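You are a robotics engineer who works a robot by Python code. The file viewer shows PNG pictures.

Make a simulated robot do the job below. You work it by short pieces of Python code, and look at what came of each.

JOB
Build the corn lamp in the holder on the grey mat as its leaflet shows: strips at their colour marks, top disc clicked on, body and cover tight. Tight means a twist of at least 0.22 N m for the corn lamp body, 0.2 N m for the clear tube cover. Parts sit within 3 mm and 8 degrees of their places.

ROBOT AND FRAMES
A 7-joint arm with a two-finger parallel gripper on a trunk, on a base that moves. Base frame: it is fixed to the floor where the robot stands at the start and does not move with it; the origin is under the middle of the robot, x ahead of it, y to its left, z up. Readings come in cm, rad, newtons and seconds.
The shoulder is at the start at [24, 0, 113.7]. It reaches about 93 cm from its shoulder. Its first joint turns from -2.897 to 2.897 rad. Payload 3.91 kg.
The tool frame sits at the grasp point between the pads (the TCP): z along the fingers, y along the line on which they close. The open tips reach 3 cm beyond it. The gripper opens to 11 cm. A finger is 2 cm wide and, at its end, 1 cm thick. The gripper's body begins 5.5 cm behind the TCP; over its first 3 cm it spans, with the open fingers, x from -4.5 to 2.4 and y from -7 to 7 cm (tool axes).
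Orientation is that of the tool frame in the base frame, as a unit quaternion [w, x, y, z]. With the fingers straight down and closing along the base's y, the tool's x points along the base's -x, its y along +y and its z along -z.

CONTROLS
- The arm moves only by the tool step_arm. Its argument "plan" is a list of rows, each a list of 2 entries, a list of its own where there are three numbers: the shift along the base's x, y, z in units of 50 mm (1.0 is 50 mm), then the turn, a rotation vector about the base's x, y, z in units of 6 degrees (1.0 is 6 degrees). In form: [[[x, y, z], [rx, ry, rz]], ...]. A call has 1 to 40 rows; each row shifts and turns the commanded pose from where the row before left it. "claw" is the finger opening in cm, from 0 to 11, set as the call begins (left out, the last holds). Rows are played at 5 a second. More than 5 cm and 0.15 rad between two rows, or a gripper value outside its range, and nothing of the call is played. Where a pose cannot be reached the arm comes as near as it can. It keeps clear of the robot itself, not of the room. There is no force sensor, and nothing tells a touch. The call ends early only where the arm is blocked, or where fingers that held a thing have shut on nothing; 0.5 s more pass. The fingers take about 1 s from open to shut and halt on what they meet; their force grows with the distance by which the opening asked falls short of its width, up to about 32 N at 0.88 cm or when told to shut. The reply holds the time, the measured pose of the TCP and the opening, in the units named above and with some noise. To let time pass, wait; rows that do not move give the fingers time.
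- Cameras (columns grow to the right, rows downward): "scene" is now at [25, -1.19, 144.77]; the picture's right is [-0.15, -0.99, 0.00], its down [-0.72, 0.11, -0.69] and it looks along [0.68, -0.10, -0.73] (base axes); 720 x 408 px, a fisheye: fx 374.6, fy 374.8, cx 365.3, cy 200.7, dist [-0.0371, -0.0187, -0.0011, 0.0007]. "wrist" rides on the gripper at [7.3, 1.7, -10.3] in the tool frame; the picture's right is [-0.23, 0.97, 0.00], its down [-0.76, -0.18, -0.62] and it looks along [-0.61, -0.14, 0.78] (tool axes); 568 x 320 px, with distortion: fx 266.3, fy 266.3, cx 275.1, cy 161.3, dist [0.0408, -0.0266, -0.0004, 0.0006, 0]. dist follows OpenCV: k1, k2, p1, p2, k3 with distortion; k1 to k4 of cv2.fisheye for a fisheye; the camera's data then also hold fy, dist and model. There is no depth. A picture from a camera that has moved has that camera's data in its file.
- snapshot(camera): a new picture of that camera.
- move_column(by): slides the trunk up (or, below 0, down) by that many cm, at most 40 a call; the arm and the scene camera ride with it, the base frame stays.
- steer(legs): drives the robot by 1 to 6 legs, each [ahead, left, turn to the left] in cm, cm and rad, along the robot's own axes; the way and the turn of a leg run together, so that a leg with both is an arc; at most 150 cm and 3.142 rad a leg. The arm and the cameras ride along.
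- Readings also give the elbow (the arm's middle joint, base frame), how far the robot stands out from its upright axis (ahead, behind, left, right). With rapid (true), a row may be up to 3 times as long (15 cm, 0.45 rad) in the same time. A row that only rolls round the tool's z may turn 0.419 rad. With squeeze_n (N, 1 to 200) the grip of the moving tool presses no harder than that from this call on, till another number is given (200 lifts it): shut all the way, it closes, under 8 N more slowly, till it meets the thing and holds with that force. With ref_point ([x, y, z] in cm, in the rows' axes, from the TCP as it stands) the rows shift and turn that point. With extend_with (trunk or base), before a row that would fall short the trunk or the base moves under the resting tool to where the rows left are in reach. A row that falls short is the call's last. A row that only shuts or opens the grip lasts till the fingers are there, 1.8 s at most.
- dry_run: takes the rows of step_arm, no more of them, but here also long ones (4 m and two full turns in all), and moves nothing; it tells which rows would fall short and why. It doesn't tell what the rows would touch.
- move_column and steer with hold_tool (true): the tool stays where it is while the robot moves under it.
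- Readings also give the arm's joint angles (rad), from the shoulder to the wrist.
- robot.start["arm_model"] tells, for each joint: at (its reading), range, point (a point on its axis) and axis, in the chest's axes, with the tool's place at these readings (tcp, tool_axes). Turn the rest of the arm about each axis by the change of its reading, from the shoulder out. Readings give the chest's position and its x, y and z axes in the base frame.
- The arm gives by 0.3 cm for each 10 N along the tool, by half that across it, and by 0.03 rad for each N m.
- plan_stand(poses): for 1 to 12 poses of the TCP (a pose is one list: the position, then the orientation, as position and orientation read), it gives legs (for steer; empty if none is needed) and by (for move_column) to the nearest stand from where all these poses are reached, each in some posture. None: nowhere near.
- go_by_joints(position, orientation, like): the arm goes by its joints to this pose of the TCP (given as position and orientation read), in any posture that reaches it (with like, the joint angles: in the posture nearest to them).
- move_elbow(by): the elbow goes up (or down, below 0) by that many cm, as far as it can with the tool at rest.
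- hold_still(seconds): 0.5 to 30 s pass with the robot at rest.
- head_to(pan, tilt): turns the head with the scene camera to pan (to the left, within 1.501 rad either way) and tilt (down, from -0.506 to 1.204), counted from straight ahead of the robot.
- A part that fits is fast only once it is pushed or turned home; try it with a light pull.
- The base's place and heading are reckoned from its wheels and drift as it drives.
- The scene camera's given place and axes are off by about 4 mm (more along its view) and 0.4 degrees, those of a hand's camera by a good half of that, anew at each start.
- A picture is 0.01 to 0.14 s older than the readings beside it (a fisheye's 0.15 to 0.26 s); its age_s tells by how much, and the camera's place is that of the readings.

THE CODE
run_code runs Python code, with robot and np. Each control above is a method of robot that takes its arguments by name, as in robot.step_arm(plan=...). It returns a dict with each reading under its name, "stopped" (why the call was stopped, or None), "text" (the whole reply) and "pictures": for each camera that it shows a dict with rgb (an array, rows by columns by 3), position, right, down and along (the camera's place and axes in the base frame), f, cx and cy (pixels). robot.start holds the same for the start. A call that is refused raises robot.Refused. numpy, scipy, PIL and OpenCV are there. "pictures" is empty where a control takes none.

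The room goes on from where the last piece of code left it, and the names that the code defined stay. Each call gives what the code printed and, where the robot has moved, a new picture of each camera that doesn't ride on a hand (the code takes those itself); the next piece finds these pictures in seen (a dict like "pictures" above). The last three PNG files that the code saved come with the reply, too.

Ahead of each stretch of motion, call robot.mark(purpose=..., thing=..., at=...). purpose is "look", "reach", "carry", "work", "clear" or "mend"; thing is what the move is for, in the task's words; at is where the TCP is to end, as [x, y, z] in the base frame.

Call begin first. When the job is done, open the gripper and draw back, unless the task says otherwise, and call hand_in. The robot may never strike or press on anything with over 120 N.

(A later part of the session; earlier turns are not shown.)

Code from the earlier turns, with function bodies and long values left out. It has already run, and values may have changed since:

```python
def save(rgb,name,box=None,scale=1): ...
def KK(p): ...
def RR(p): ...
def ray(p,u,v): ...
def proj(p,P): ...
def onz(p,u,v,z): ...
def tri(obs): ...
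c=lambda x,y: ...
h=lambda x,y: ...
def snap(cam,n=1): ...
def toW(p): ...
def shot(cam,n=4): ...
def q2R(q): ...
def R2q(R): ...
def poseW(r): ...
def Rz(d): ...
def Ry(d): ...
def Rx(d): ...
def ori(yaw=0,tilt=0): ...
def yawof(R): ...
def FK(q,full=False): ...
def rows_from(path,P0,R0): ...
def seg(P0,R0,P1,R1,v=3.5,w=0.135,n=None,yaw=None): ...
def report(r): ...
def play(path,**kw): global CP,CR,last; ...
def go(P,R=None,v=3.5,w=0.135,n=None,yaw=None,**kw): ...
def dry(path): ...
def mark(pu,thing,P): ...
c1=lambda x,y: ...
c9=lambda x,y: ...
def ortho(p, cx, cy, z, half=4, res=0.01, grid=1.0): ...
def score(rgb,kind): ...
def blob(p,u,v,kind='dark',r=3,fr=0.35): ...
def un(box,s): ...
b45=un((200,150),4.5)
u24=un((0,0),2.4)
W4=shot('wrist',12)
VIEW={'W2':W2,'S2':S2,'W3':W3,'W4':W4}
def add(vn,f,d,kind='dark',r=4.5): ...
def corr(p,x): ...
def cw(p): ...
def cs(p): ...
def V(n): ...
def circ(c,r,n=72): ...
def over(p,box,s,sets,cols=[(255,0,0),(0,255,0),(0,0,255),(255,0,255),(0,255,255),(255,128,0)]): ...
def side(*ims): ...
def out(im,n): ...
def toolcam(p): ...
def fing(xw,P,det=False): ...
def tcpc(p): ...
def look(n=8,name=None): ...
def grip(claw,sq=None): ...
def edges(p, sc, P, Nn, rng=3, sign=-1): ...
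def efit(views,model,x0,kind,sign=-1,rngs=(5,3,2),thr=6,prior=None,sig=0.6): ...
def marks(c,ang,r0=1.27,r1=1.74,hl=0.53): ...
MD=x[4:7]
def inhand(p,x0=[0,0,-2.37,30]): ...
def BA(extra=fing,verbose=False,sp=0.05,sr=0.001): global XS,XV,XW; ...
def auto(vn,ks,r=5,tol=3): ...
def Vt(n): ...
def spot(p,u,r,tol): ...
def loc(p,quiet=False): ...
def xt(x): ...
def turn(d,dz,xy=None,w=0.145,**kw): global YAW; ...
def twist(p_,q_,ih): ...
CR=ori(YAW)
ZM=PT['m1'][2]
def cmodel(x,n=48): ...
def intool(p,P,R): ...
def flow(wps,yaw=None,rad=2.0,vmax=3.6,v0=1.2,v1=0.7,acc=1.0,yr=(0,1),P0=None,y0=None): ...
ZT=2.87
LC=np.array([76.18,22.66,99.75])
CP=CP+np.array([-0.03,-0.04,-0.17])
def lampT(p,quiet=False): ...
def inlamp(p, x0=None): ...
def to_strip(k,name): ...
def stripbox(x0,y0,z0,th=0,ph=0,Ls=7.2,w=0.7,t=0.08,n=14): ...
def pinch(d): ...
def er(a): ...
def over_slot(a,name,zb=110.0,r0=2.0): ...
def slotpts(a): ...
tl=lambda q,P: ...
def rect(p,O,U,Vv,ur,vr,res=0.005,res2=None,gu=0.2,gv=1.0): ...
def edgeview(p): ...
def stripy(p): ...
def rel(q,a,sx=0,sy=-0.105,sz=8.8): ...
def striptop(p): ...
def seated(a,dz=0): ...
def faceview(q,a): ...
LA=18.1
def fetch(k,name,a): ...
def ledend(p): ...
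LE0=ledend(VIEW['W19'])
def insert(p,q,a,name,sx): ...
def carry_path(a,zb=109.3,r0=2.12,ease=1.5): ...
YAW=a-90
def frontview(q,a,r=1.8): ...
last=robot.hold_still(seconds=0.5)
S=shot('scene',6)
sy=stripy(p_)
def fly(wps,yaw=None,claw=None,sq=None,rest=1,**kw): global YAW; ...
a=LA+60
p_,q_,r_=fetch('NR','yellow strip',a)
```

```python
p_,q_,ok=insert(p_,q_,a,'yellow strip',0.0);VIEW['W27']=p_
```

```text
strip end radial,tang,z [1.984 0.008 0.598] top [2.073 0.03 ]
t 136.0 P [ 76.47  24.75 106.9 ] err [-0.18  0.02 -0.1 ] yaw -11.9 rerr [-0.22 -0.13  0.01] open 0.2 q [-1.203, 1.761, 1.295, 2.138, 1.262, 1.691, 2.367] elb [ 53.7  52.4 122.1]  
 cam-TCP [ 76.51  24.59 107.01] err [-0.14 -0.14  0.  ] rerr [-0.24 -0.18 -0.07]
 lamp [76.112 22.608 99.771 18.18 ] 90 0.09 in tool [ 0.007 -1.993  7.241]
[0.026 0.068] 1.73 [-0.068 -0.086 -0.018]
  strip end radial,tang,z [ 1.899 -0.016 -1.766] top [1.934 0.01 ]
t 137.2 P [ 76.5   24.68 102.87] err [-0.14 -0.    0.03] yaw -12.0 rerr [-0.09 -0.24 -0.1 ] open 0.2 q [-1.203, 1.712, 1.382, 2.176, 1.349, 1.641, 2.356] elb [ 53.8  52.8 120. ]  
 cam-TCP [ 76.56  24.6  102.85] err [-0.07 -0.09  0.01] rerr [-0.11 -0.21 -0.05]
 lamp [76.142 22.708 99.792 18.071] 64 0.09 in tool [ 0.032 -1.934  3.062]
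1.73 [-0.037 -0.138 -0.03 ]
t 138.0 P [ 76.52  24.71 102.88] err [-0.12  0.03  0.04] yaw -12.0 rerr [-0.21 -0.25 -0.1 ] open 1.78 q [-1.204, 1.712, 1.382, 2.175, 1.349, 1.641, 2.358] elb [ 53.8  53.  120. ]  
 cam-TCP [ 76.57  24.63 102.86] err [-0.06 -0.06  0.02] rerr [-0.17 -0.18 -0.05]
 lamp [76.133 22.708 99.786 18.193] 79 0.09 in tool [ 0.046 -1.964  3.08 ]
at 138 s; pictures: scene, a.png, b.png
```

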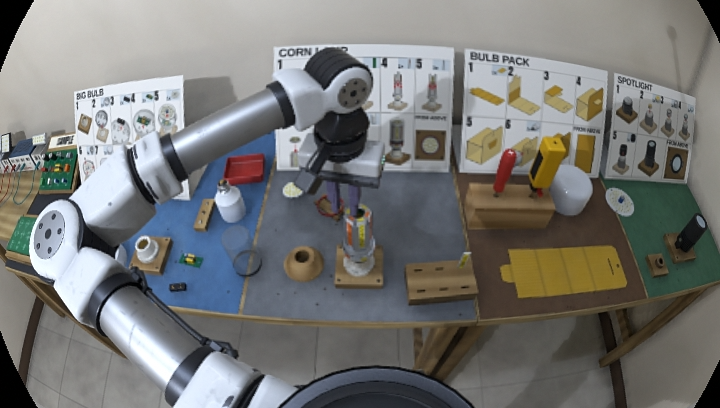

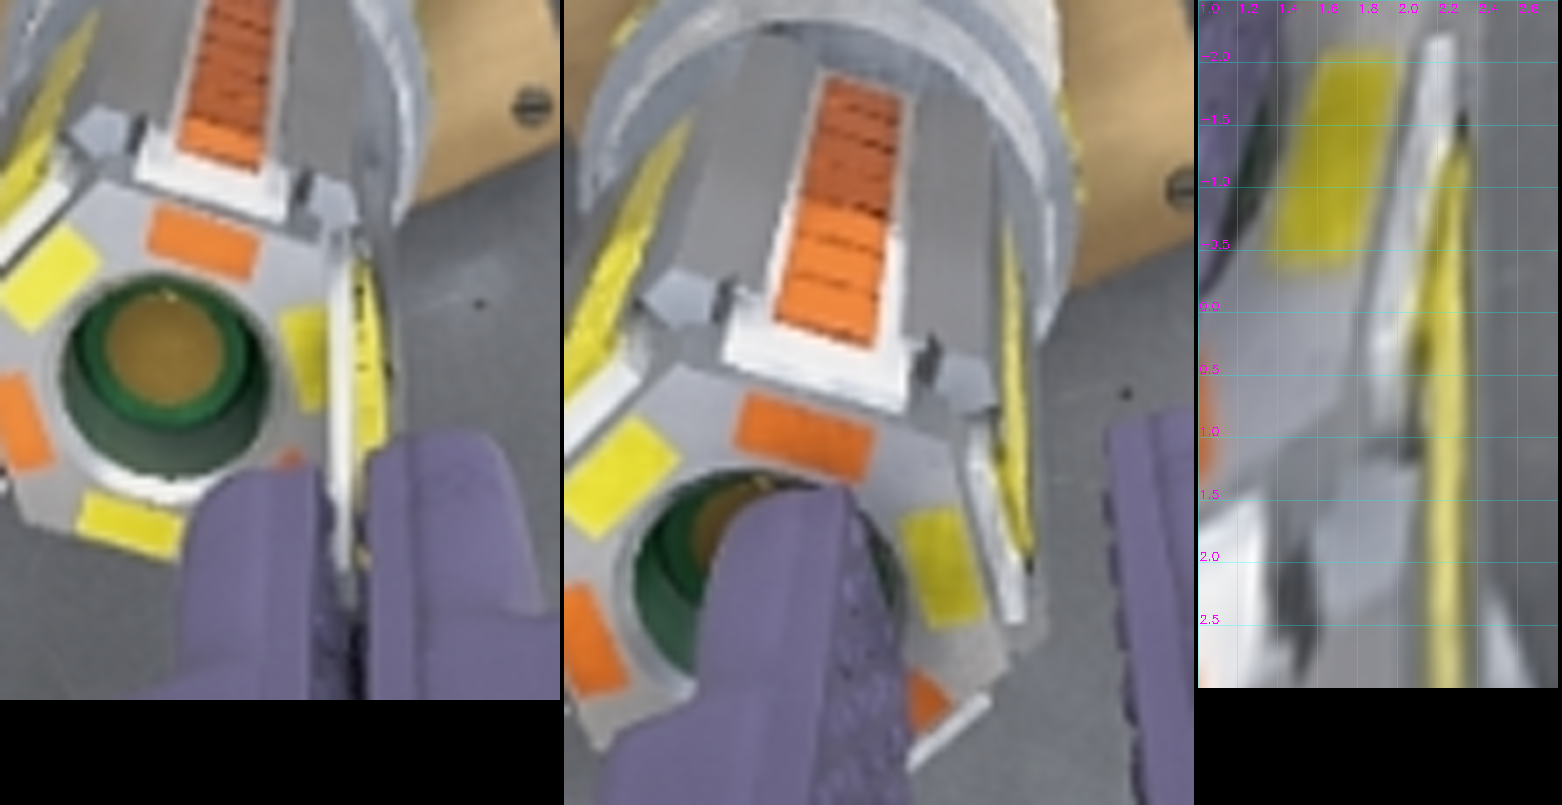

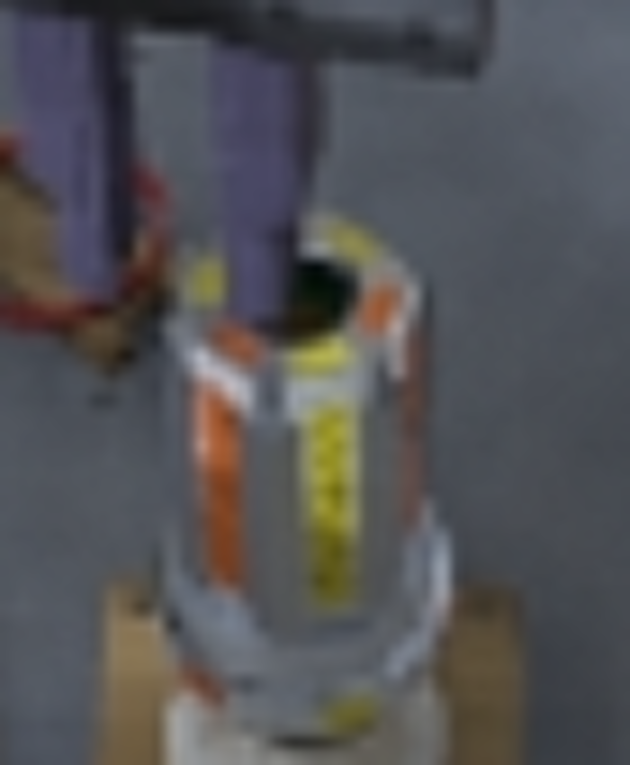

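```python
a=LA+300
p_,q_,r_=fetch('FR','yellow strip',a);print('led',ledend(p_)-LE0);VIEW['W28']=p_
```

```text
t 142.2 P [74.27  3.24 92.14] err [-0.22 -0.03  0.02] yaw 93.1 rerr [ 0.12  0.19 -0.13] open 1.78 q [-0.6, 1.773, 1.726, 2.149, 1.48, 1.335, -0.003] elb [ 69.   38.  120.7]  
 cam-TCP [74.41  3.22 92.22] err [-0.08 -0.05  0.1 ] rerr [ 0.19  0.13 -0.17]
 loc ['m7'] res 0.02 TCP [74.39  3.25 92.24] err [-0.1  -0.02  0.12] rerr [ 0.2   0.14 -0.17]
 strip in tool [ 0.05  -0.065  1.871]
t 144.0 P [74.32  3.24 92.15] err [-0.17 -0.03  0.03] yaw 93.1 rerr [ 0.16  0.03 -0.13] open 0.21 q [-0.6, 1.775, 1.726, 2.149, 1.48, 1.335, -0.005] elb [ 69.1  38.1 120.8]  
 cam-TCP [74.45  3.21 92.23] err [-0.04 -0.06  0.11] rerr [ 0.18  0.03 -0.15]
t 148.8 P [ 77.6   21.24 109.4 ] err [-0.19 -0.05  0.1 ] yaw -132.0 rerr [ 0.    0.   -0.15] open 0.21 q [-1.117, 1.885, 1.311, 2.075, 1.171, 1.637, -1.85] elb [ 56.   49.8 126.4]  
 cam-TCP [ 77.67  21.2  109.41] err [-0.12 -0.09  0.11] rerr [-0.04 -0.03 -0.19]
 lamp [76.168 22.638 99.839 18.034] 108 0.1 in tool [ 0.063 -2.089  9.569]
[-0.105 -0.065  0.02 ] (array([ 0.097, -0.02 ]), np.float64(0.005)) top 1.7
  strip end radial,tang,z [ 1.913 -0.069  0.57 ] top [ 2.008 -0.069]
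led 0.1299999999999999
at 149 s; pictures: scene, a.png, b.png
```

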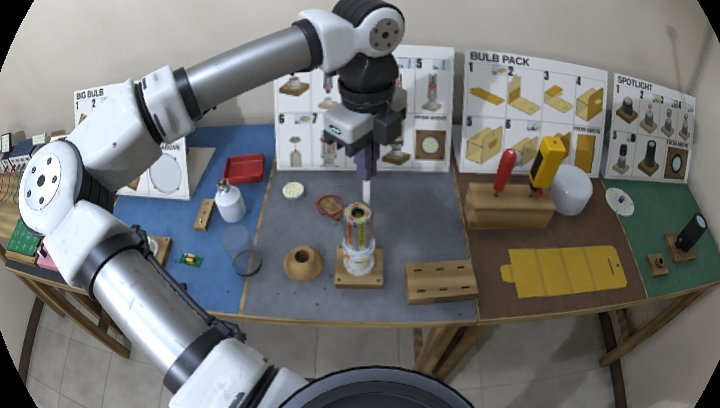

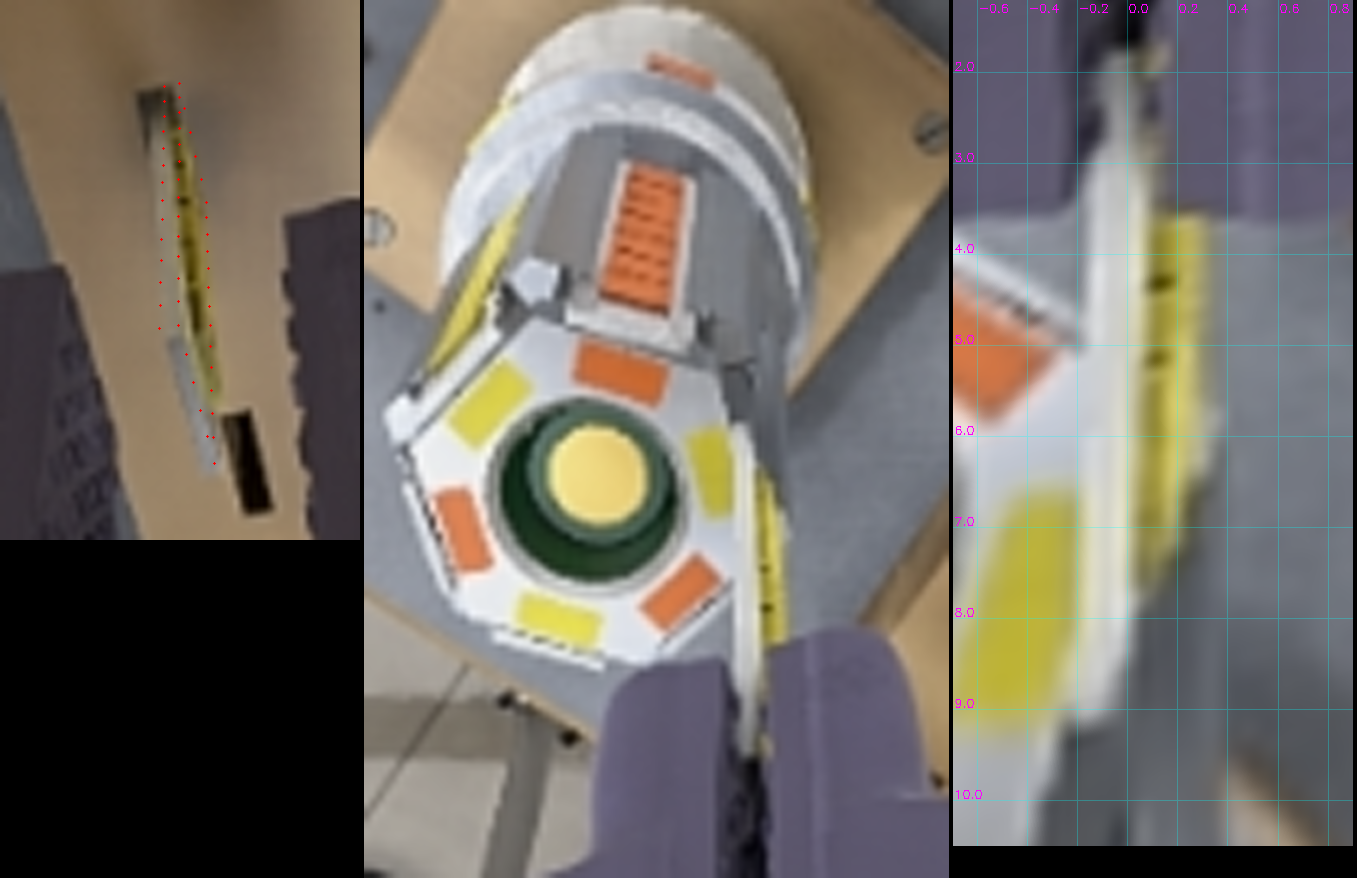

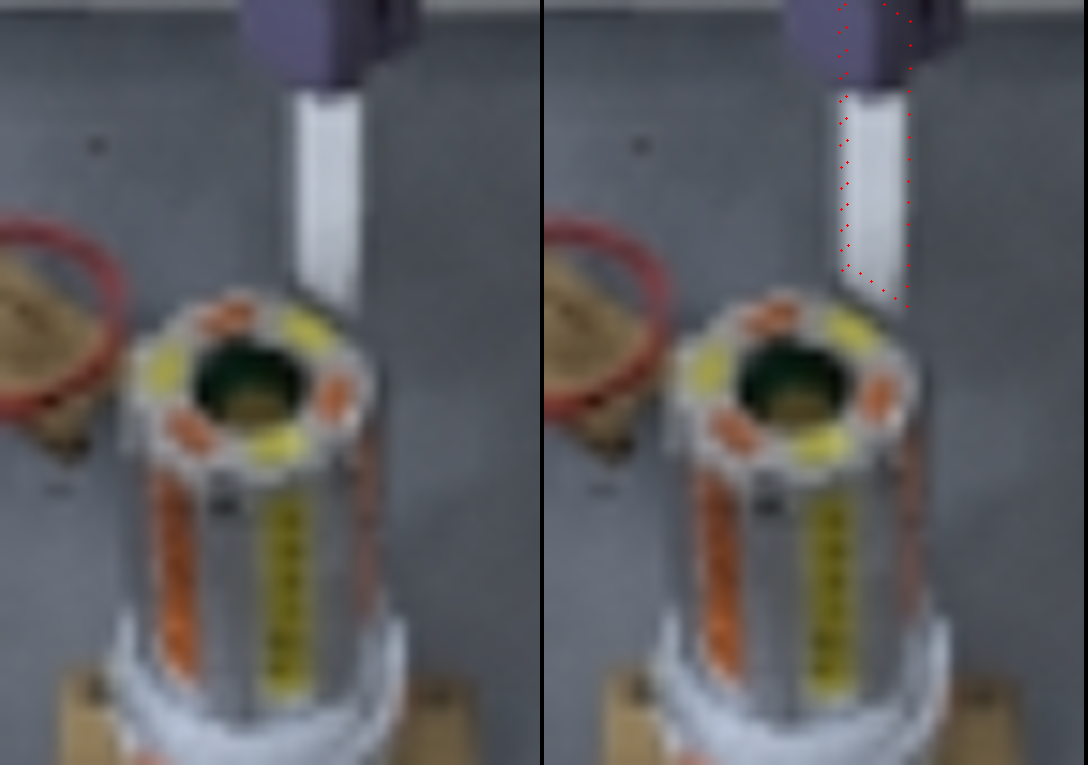

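```python
p_,q_,ok=insert(p_,q_,a,'yellow strip',0.0);VIEW['W29']=p_
```

```text
strip end radial,tang,z [ 1.913 -0.069  0.57 ] top [ 2.008 -0.069]
t 150.4 P [ 77.67  21.25 107.06] err [-0.18 -0.08  0.03] yaw -132.0 rerr [ 0.    0.   -0.15] open 0.21 q [-1.117, 1.861, 1.356, 2.101, 1.213, 1.602, -1.857] elb [ 56.   50.3 124.9]  
 cam-TCP [ 77.72  21.27 107.12] err [-0.13 -0.05  0.09] rerr [ 0.01 -0.   -0.33]
 lamp [76.171 22.706 99.79  17.99 ] 94 0.1 in tool [ 0.02  -2.115  7.329]
[ 0.083 -0.037] 1.72 [-0.118 -0.099  0.049]
  strip end radial,tang,z [ 1.922 -0.031 -1.671] top [ 2.04  -0.033]
t 151.7 P [ 77.59  21.31 102.78] err [-0.21 -0.05 -0.06] yaw -132.0 rerr [ 0.    0.   -0.15] open 0.21 q [-1.115, 1.819, 1.443, 2.142, 1.293, 1.541, -1.874] elb [ 56.5  50.6 123.5]  
 cam-TCP [ 77.65  21.33 102.89] err [-0.15 -0.03  0.05] rerr [ 0.07 -0.01 -0.21]
 lamp [76.233 22.739 99.805 18.067] 65 0.09 in tool [ 0.088 -1.995  3.09 ]
1.71 [-0.204 -0.109 -0.002]
t 152.5 P [ 77.58  21.35 102.99] err [-0.23 -0.01  0.15] yaw -132.0 rerr [ 0.    0.   -0.15] open 1.78 q [-1.115, 1.82, 1.442, 2.142, 1.292, 1.543, -1.874] elb [ 56.6  50.9 123.6]  
 cam-TCP [ 77.65  21.29 102.93] err [-0.16 -0.08  0.09] rerr [-0.   -0.03 -0.24]
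 lamp [76.197 22.685 99.701 18.103] 78 0.1 in tool [ 0.064 -2.014  3.226]
at 153 s; pictures: scene, a.png, b.png
```

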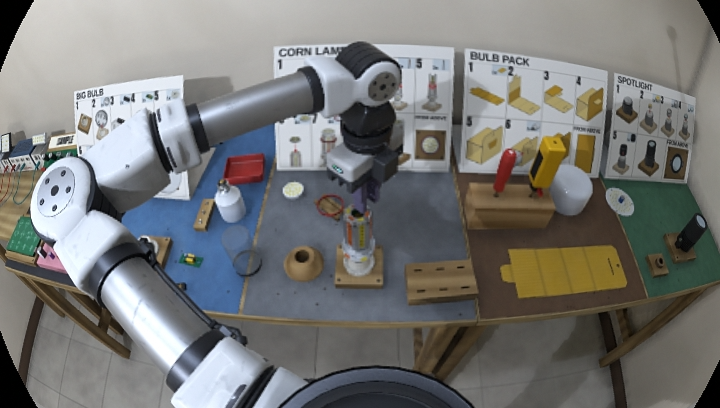

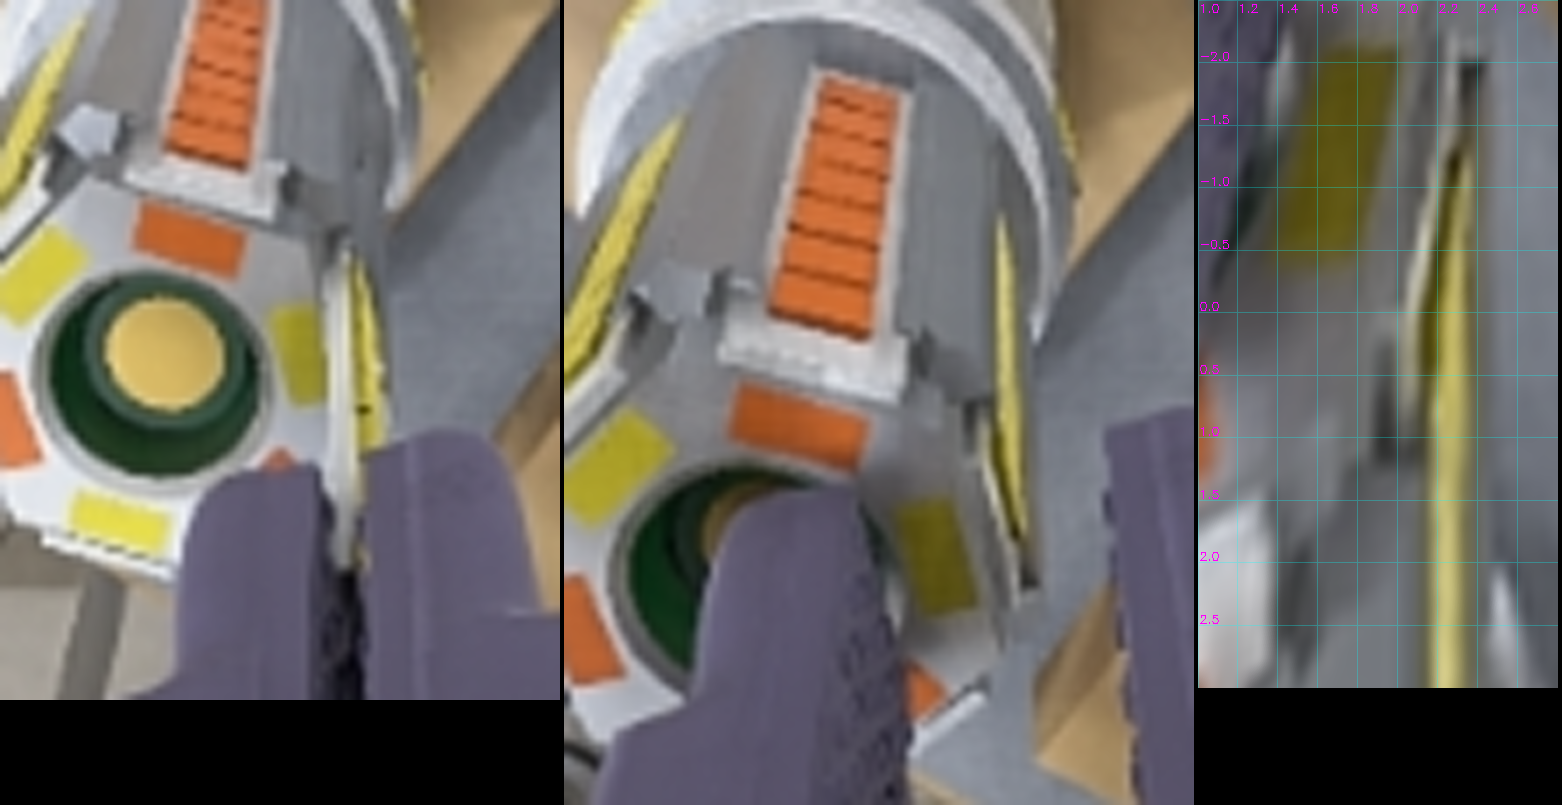

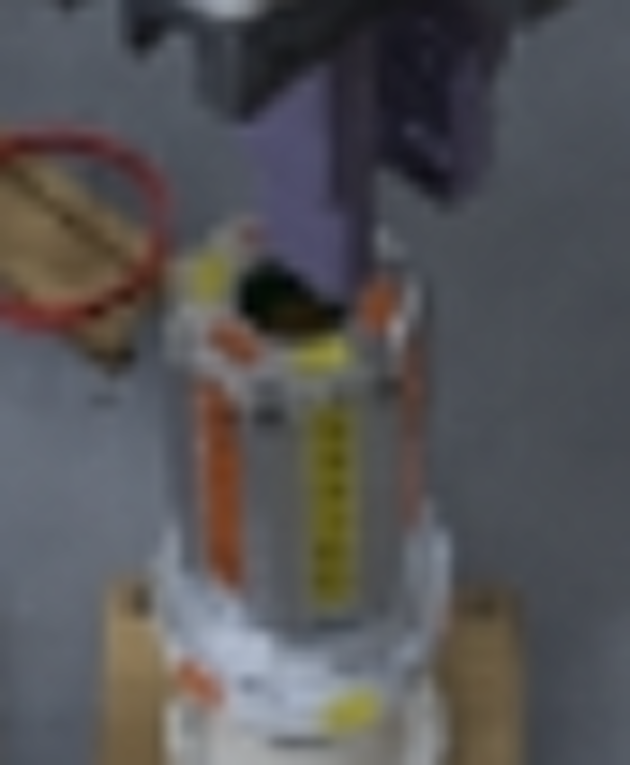

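```python
D0,e=tri([(V('W5'),*un((480,0),7)(1098-739,342)),(V('W13'),*un((55,55),7)(237,811)),(V('W11'),*h(968,305)),(V('W4'),*u24(1153,72))]);print(D0,e)
def leds(c,ang,r1=0.8,r2=1.65,hs=0.17):
    P=[];Nn=[]
    for r,n in((r1,6),(r2,12)):
        for k in range(n):
            e=er(ang+360/n*k);t=er(ang+360/n*k+90)
            for s in(-.45,0,.45):
                for nn,tt in((e,t),(-e,t),(t,e),(-t,e)): P.append(c+e*r+nn*hs+tt*s*hs);Nn.append(nn)
    return np.array(P),np.array(Nn)
out(np.vstack([side(*[ortho(V(n),D0[0],D0[1],D0[2],3.4,0.014) for n in ns]) for ns in (('W5','W4','W7'),('W13','W11','S2'))]),'a.png')
R0,e=tri([(V('W7'),*h(788,202)),(V('W13'),*h(217,203)),(V('Wy-47'),*h(913,147))]);print(R0,e)
vs=[V(n) for n in('W7','W13','Wy-47','W2')]
out(np.vstack([side(*[ortho(V(n),R0[0],R0[1],R0[2],4.8,0.02) for n in ns]) for ns in (('W7','W13','Wy-47'),('W2','W5','S2'))]),'b.png')
```

```text
[95.89 37.98 83.82] [0.03, 0.04, 0.05, 0.01]
[91.76 29.22 83.17] [0.08, 0.06, 0.13]
at 153 s; pictures: a.png, b.png
```

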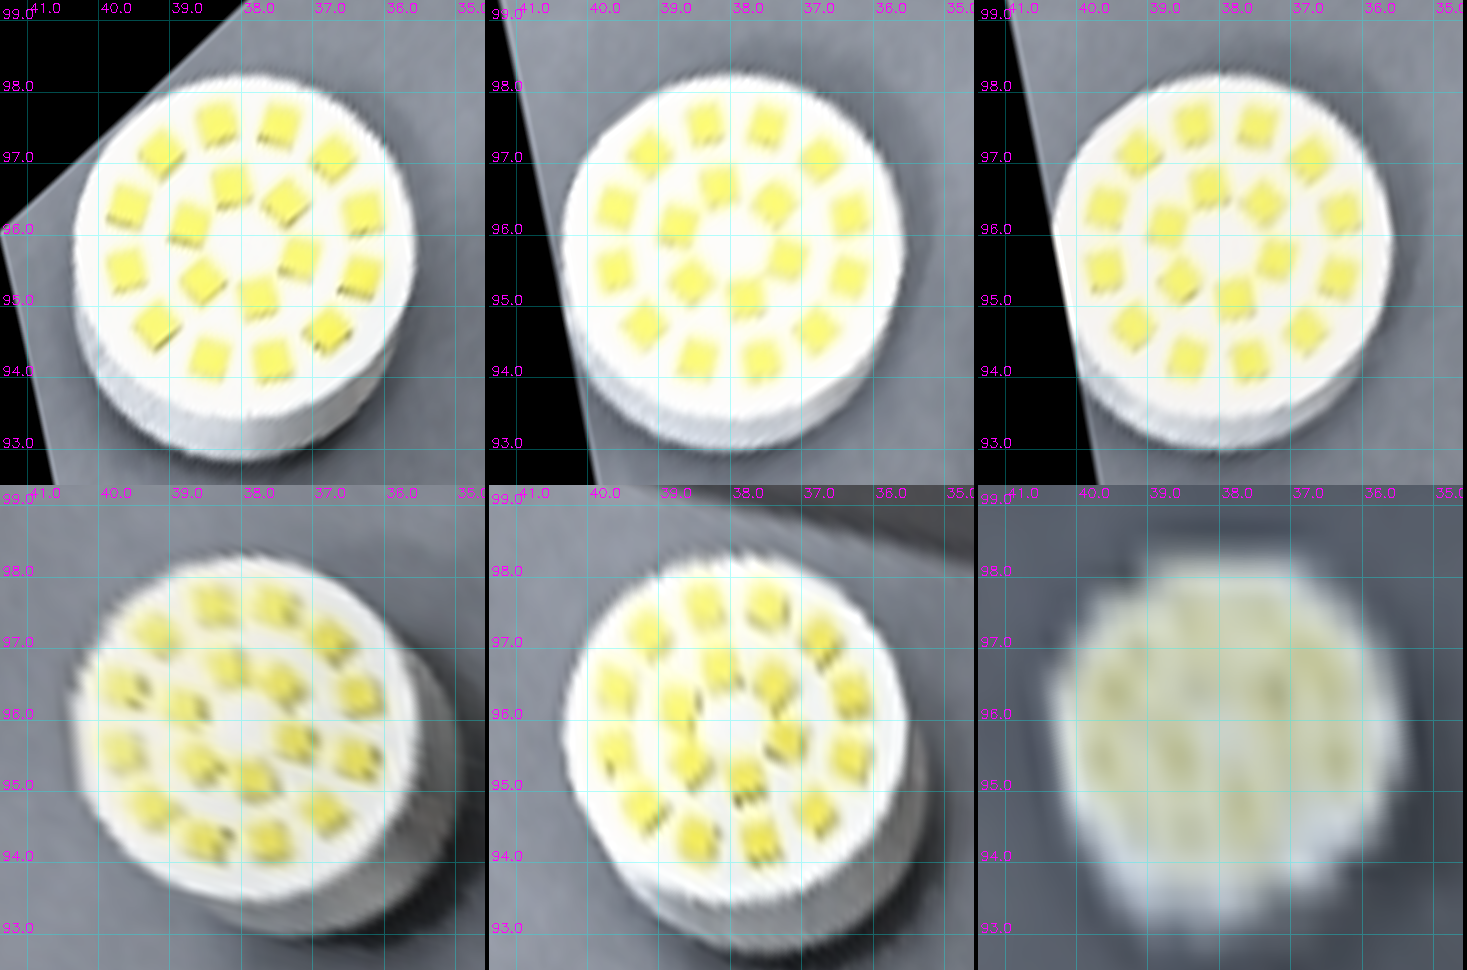

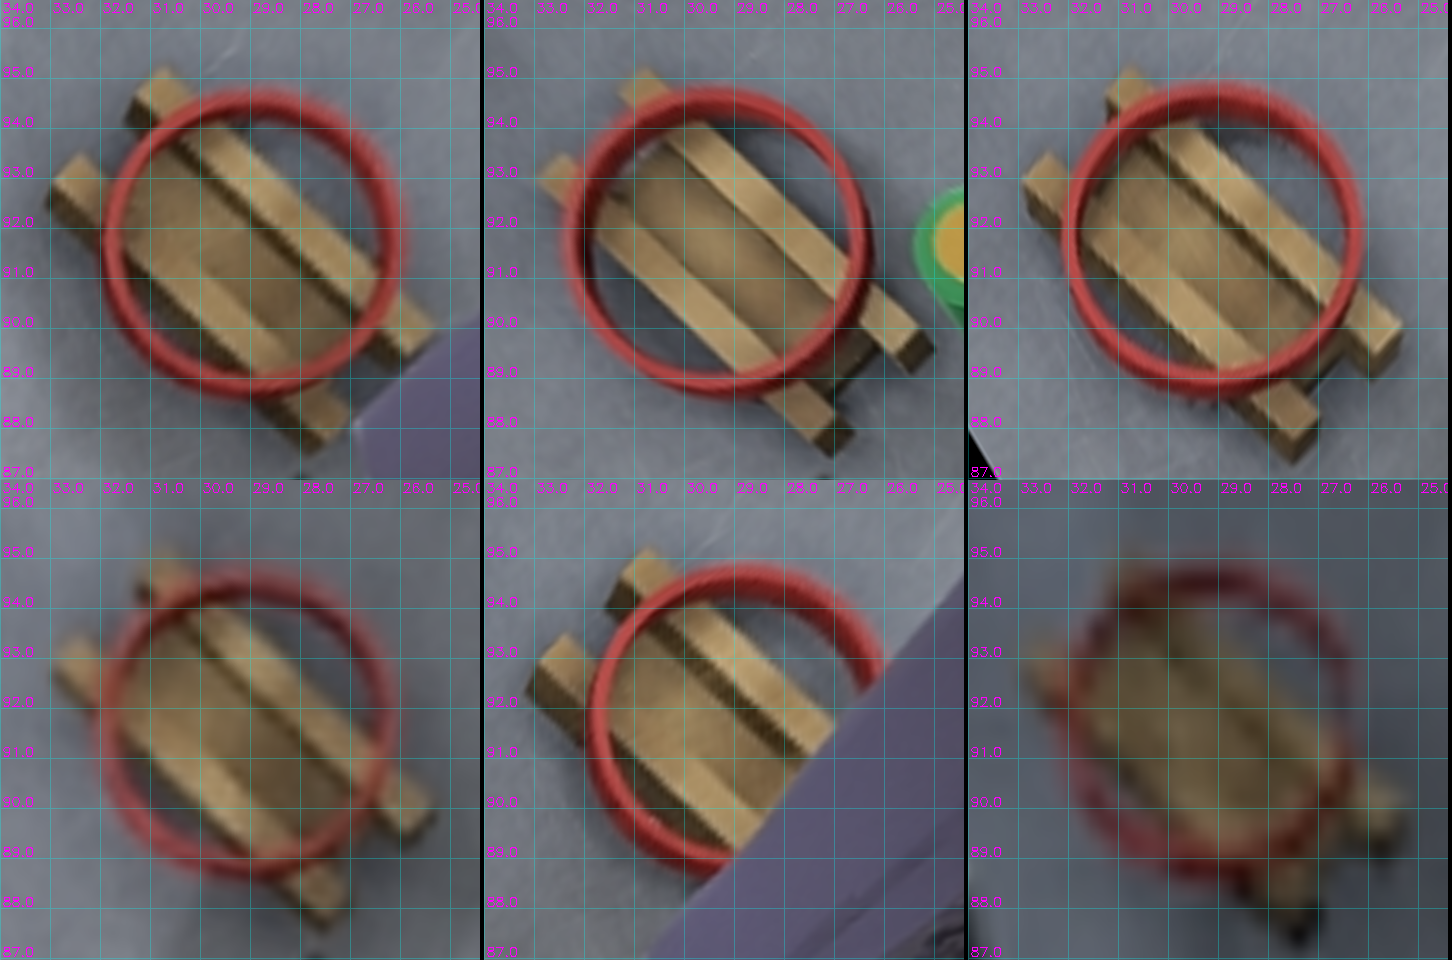

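```python
u6=un((250,45),6)
print('leaf bottom',onz(V('S2'),*u6(165,745),ZM),onz(V('S2'),*u6(1195,752),ZM))
print('from above',tri([(V('S2'),*u6(1083,593)),(V('W2'),*h(404,377))]))
print('disc pic',tri([(V('S2'),*u6(270,560)),(V('W2'),*h(685,341))]))
print('bulb top',tri([(V('S2'),*b45(100,140)),(V('W2'),*h(851,178))]))
DX,n_,m_=efit([V(n) for n in('W5','W4','W7','W11','W13')],lambda x:leds(x[:3],*x[3:]),[*D0,13.5,0.8,1.7,0.24],'col',rngs=(2,2,1.5));print(DX,n_,m_)
# cover
print('cover ring',onz(V('S2'),*b45(213,505),ZM+.5),onz(V('W3'),*u24(443,100),ZM+.5))
print('cover top',tri([(V('S2'),*b45(158,385)),(V('W3'),*u24(398,148))]))
out(side(over(V('W3'),(130,10,215,98),8,[]),over(V('W10'),(0,25,85,150),6,[])),'a.png')
save(VIEW['Wy28']['rgb'],'b.png',None,2.4)
out(np.rot90(over(V('W15'),(0,170,140,300),8,[]),-1).copy(),'c.png')
```

```text
leaf bottom [103.646  43.103  82.312] [103.165   1.115  82.312]
from above (array([105.93,   6.12,  88.42]), [0.1, 0.1])
disc pic (array([107.24,  38.28,  89.01]), [0.0, 0.0])
bulb top (array([89.44, 51.14, 93.05]), [0.3, 0.3])
[95.871 37.957 83.862 13.349  0.792  1.698  0.261] 1080 0.2
cover ring [76.613 45.237 82.812] [76.782 45.367 82.812]
cover top (array([76.91, 45.25, 91.54]), [0.11, 0.11])
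Traceback (most recent call last):
  File "code59", line 13, in <module>
    out(np.rot90(over(V('W15'),(0,170,140,300),8,[]),-1).copy(),'c.png')
                      ~^^^^^^^
  File "code12", line 10, in V
    def V(n): return corr(cw(VIEW[n]),XV[n]) if n[0]=='W' else cs(VIEW[n])
                                      ~~^^^
KeyError: 'W15'
at 153 s; pictures: a.png, b.png
```

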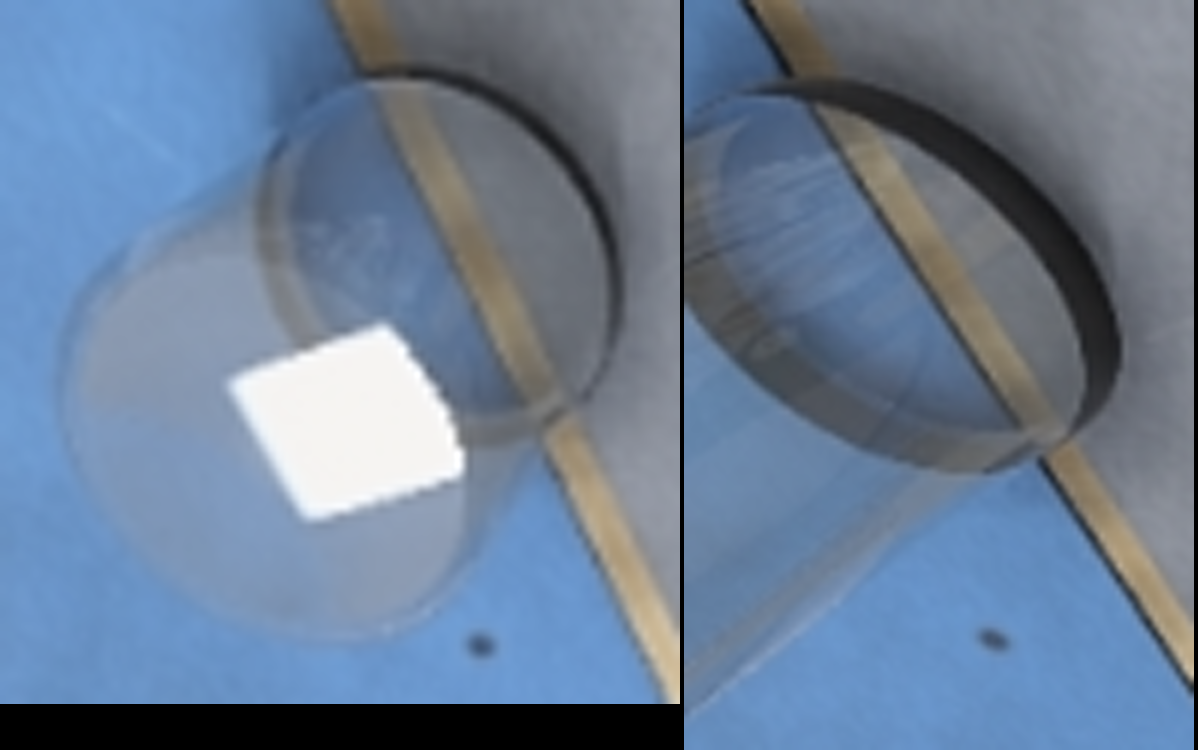

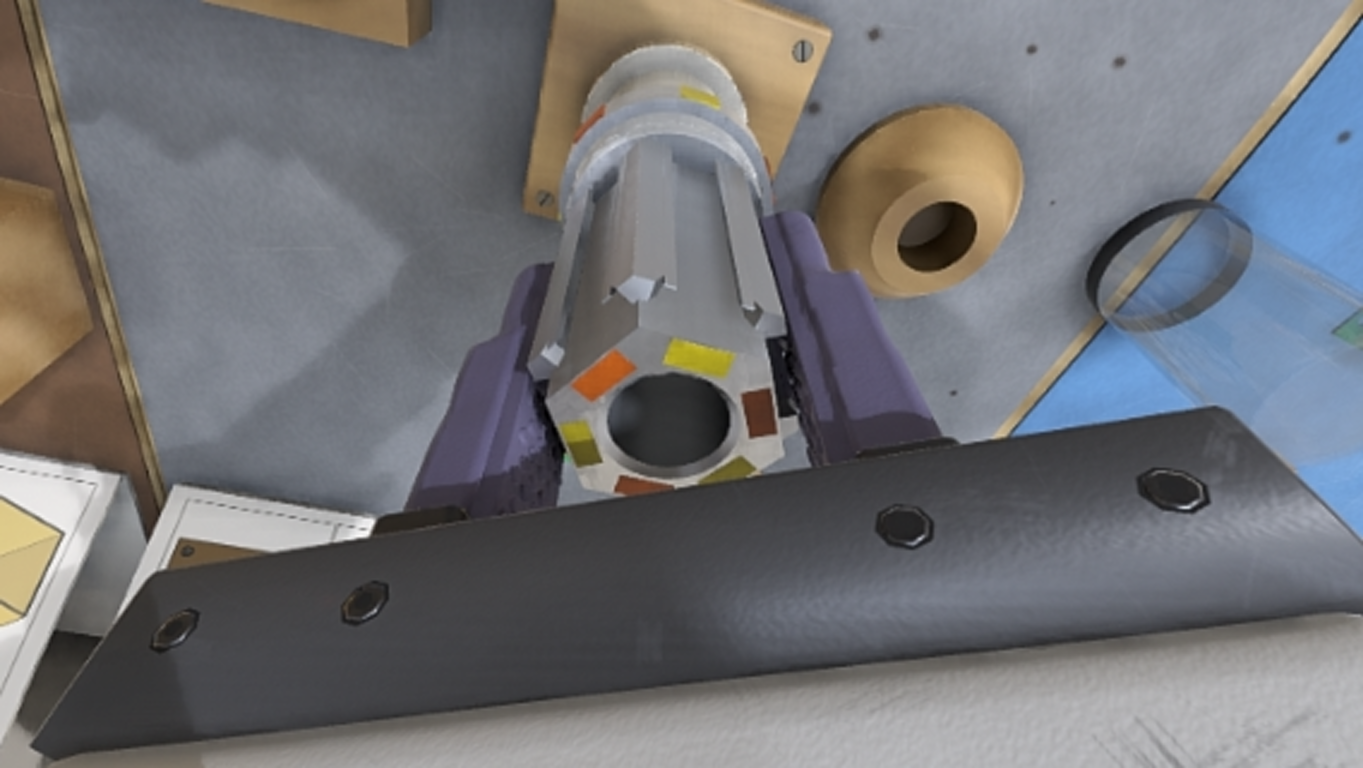

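```python
OFF=np.array([0.06,0.04,0.0])
T=np.array([DX[0],DX[1],82.98+ZT])+OFF
mark('reach','top disc',T)
fly([[CP[0],CP[1],104.6],[T[0],T[1],97.5],T],yaw=223.4,yr=(0.1,0.7),rad=[1.2,5],claw=5.8,sq=200)
p_=look(6,'W30');q_=loc(p_)
LD=DX[4:]
def discT(p,x0):
    x,n,m=efit([toolcam(p)],lambda x:leds(x[:3],x[3],*LD),x0,'col',rngs=(4,3,2));print(' disc in tool',x,n,m);return x
e=q_['R'].T@(DX[:3]-q_['P']);print(e)
dx=discT(p_,[*e,30])
save(p_['rgb'],'a.png',None,2)
out(np.rot90(over(cw(VIEW['W15']),(0,170,140,300),7,[]),-1).copy(),'c.png')
```

```text
t 155.8 P [95.66 37.99 85.86] err [-0.27 -0.01  0.01] yaw -136.5 rerr [-0.25 -0.03  0.1 ] open 5.81 q [-0.958, 1.532, 1.731, 1.346, 1.569, 1.401, -1.15] elb [ 61.4  48.2 112.2]  
 cam-TCP [95.71 37.89 85.81] err [-0.22 -0.11 -0.04] rerr [-0.18 -0.11  0.13]
 loc ['m3'] res 0.01 TCP [95.71 37.87 85.83] err [-0.22 -0.13 -0.02] rerr [-0.19 -0.11  0.13]
[0.174 0.039 1.965]
 disc in tool [ 0.103  0.093  2.062 30.136] 216 0.1
at 156 s; pictures: scene, a.png, c.png
```

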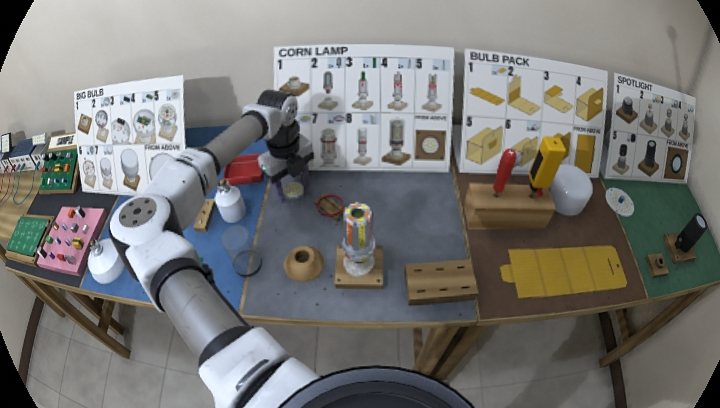

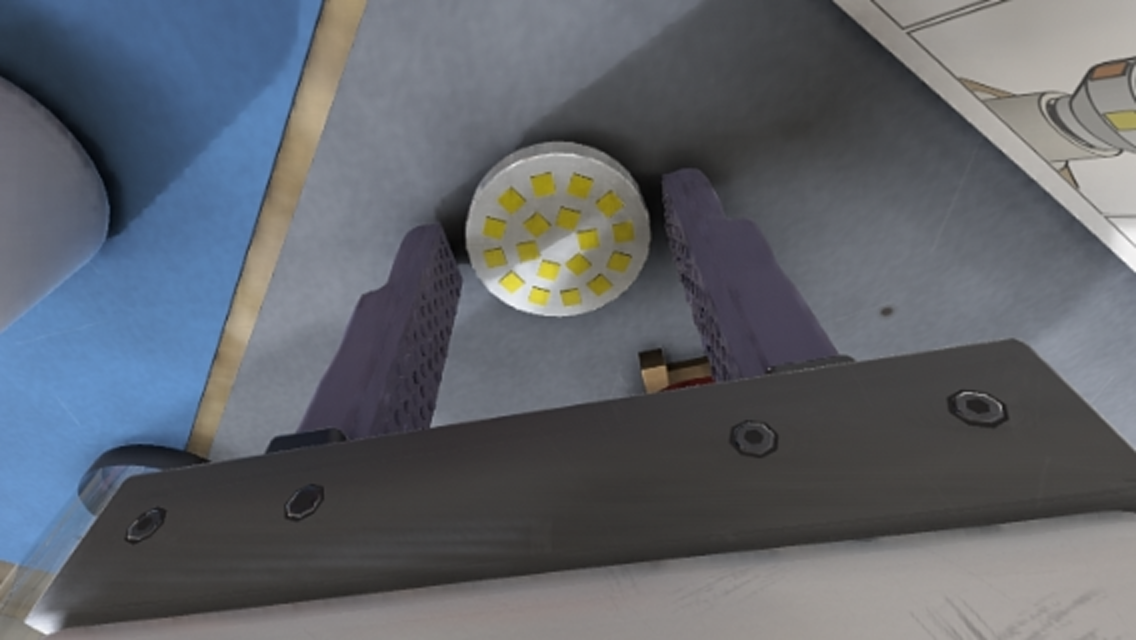

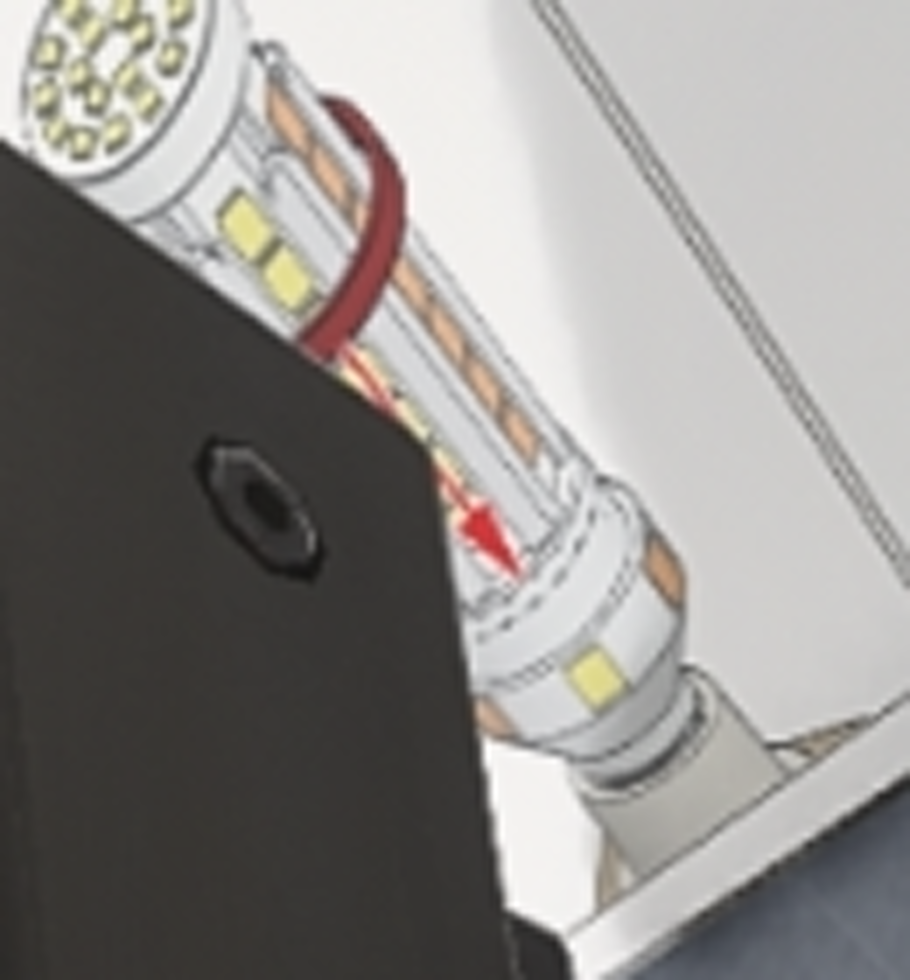

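```python
T=CP+CR@np.array([0.09,0.07,0.0])
play([(T,CR)]*5,claw=0,squeeze_n=30)
p_=look(4);dx=discT(p_,[0,0,2.06,30]);assert 4.4<last['opening']<4.9
T=np.array([LC[0],LC[1],106.3])+[0.08,0.06,0]
mark('carry','top disc',[LC[0],LC[1],102.7])
u=(CP-T)*[1,1,0];u/=np.linalg.norm(u)
fly([[CP[0],CP[1],99],T+u*6+[0,0,1.2],T],yaw=228.2,rad=[6,4],yr=(.2,.8),v0=0.9)
p_=look(8,'W31');q_=loc(p_);dx=discT(p_,dx)
def lampM(p,hid,prior=[9,9,.05,.1]):
    P,R=tcpc(p);q=cw(p);M=marks(LC,LA)[0];ok=~hid((M-P)@R)
    def mod(x): A_,B_=marks(x[:3],x[3],*MD);return A_[ok],B_[ok]
    x,n,m=efit([q],mod,[*LC,LA],'col',prior=prior,rngs=(3.5,2.5,2));e=R.T@(x[:3]-P);print(' lamp',x,n,m,'in tool',e)
    q['position']=q['position']+LC-x[:3];q['P']=P+LC-x[:3];q['R']=R;q['e']=e;return q
def behind(c,r,z):
    o=toolcam(W4)['position']
    return lambda M:np.linalg.norm((o+(M-o)*((z-o[2])/(M[:,2]-o[2]))[:,None])[:,:2]-c[:2],axis=1)<r
q_=lampM(p_,behind(dx,2.62,dx[2]+0.85));print(q_['P']-CP)
out(over(toolcam(p_),(210,0,345,175),6,[tl(q_,marks(LC,LA)[0]),circ(dx[:3]+[0,0,.07],2.38),circ(dx[:3]+[0,0,.85],2.38)]),'a.png')
S=shot('scene',6);out(over(cs(S),(325,170,395,265),9,[]),'b.png')
```

```text
t 157.1 P [95.81 38.1  85.74] err [-0.23  0.1  -0.11] yaw -136.5 rerr [-0.19 -0.12  0.1 ] open 4.65 q [-0.953, 1.532, 1.731, 1.339, 1.569, 1.401, -1.148] elb [ 61.6  48.4 112.1]  
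 cam-TCP [95.92 38.   85.87] err [-0.13 -0.    0.02] rerr [-0.12 -0.12  0.12]
 disc in tool [ 0.026  0.008  2.062 30.31 ] 216 0.1
t 160.5 P [ 75.98  22.69 106.31] err [-0.28 -0.03  0.01] yaw -131.8 rerr [ 0.23 -0.12  0.  ] open 4.65 q [-1.183, 1.855, 1.354, 2.164, 1.218, 1.587, -1.855] elb [ 54.2  51.1 125. ]  
 cam-TCP [ 75.98  22.7  106.37] err [-0.28 -0.02  0.07] rerr [ 0.07 -0.17 -0.13]
 loc ['sFR', 'm1', 'sNL', 'm4', 'm6', 'm11'] res 0.67 TCP [ 76.05  22.65 106.41] err [-0.21 -0.07  0.11] rerr [ 0.05 -0.2  -0.1 ]
 disc in tool [ 0.024  0.008  2.061 30.29 ] 216 0.1
 lamp [76.154 22.773 99.766 18.1  ] 33 0.09 in tool [0.152 0.067 6.601]
[-0.251 -0.137  0.05 ]
at 161 s; pictures: scene, a.png, b.png
```

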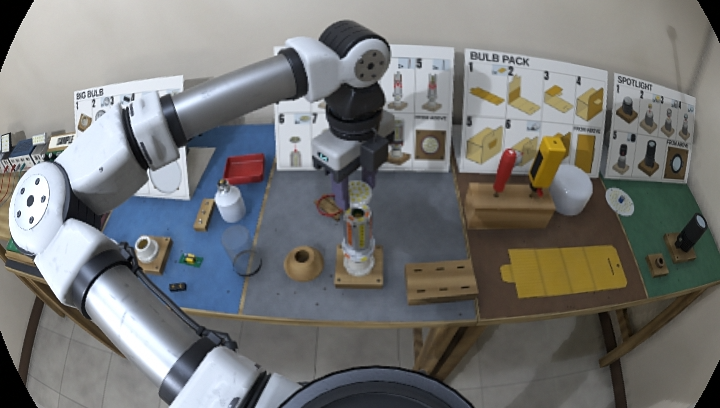

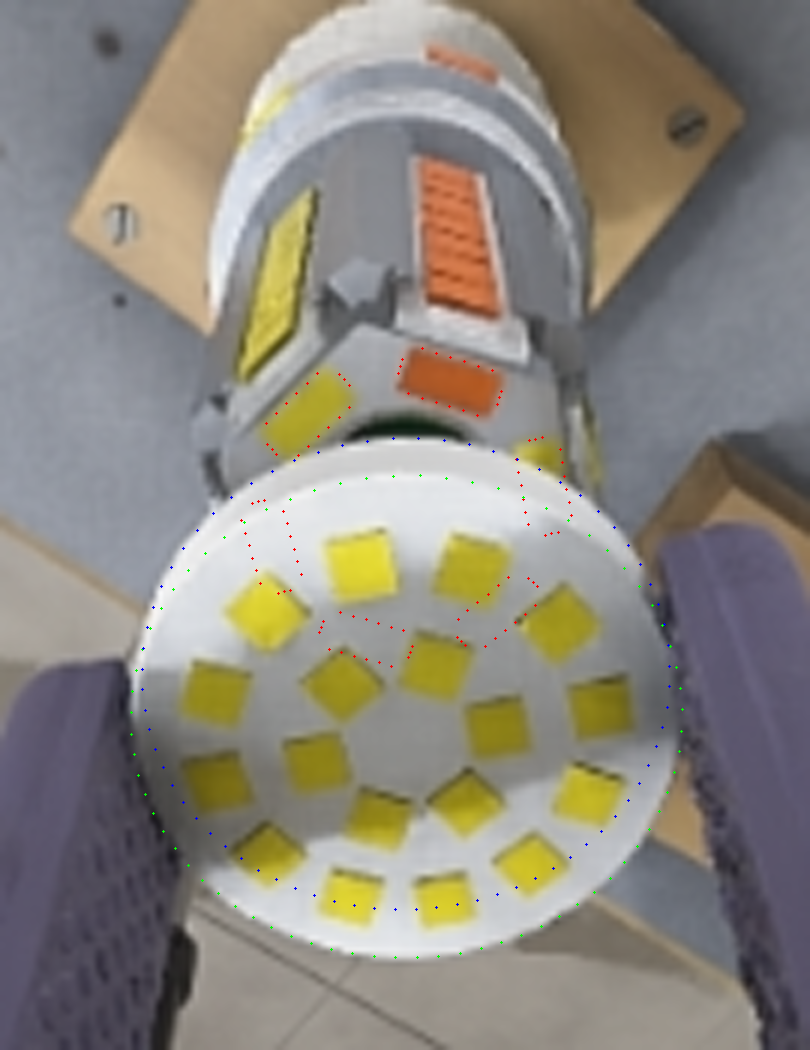

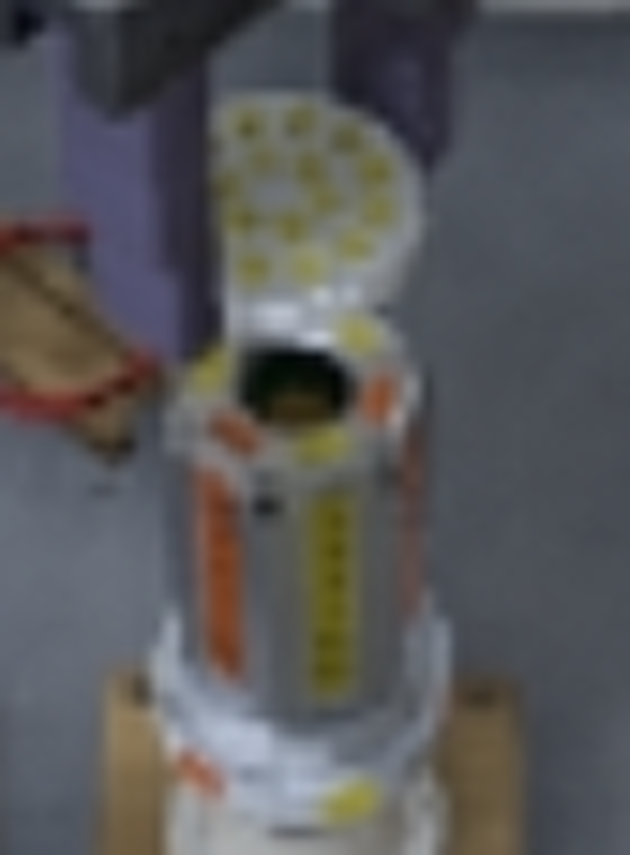

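```python
d=CR@np.array([0.12,0.055,0]);B=CP+d
play([(np.r_[B[:2],z],CR) for z in (105.4,104.4,103.7,103.3,103.0,102.75,102.55,102.55)])
def disc_state(tag=''):
    p=look(6);q=loc(p);x=discT(p,[0.02,0,2.06,30.3]);c_=q['P']+q['R']@x[:3];print(tag,'disc rel lamp',c_-LC);return p,q,x
p_,q_,dx=disc_state()
out(over(toolcam(p_),(200,0,355,175),6,[]),'a.png')
```

```text
t 162.4 P [ 76.07  22.61 102.59] err [-0.31 -0.16  0.04] yaw -131.9 rerr [ 0.09  0.07 -0.14] open 4.65 q [-1.176, 1.819, 1.438, 2.192, 1.293, 1.534, -1.866] elb [ 54.6  51.7 123.4]  
 cam-TCP [ 76.14  22.65 102.72] err [-0.24 -0.12  0.17] rerr [ 0.12 -0.   -0.22]
 loc ['sFR', 'm1', 'sNL', 'm4', 'm6', 'm9', 'm11'] res 0.40 TCP [ 76.17  22.66 102.72] err [-0.21 -0.12  0.17] rerr [ 0.11 -0.03 -0.23]
 disc in tool [ 0.03   0.009  2.054 30.298] 216 0.1
 disc rel lamp [0.015 0.018 0.918]
at 162 s; pictures: scene, a.png
```

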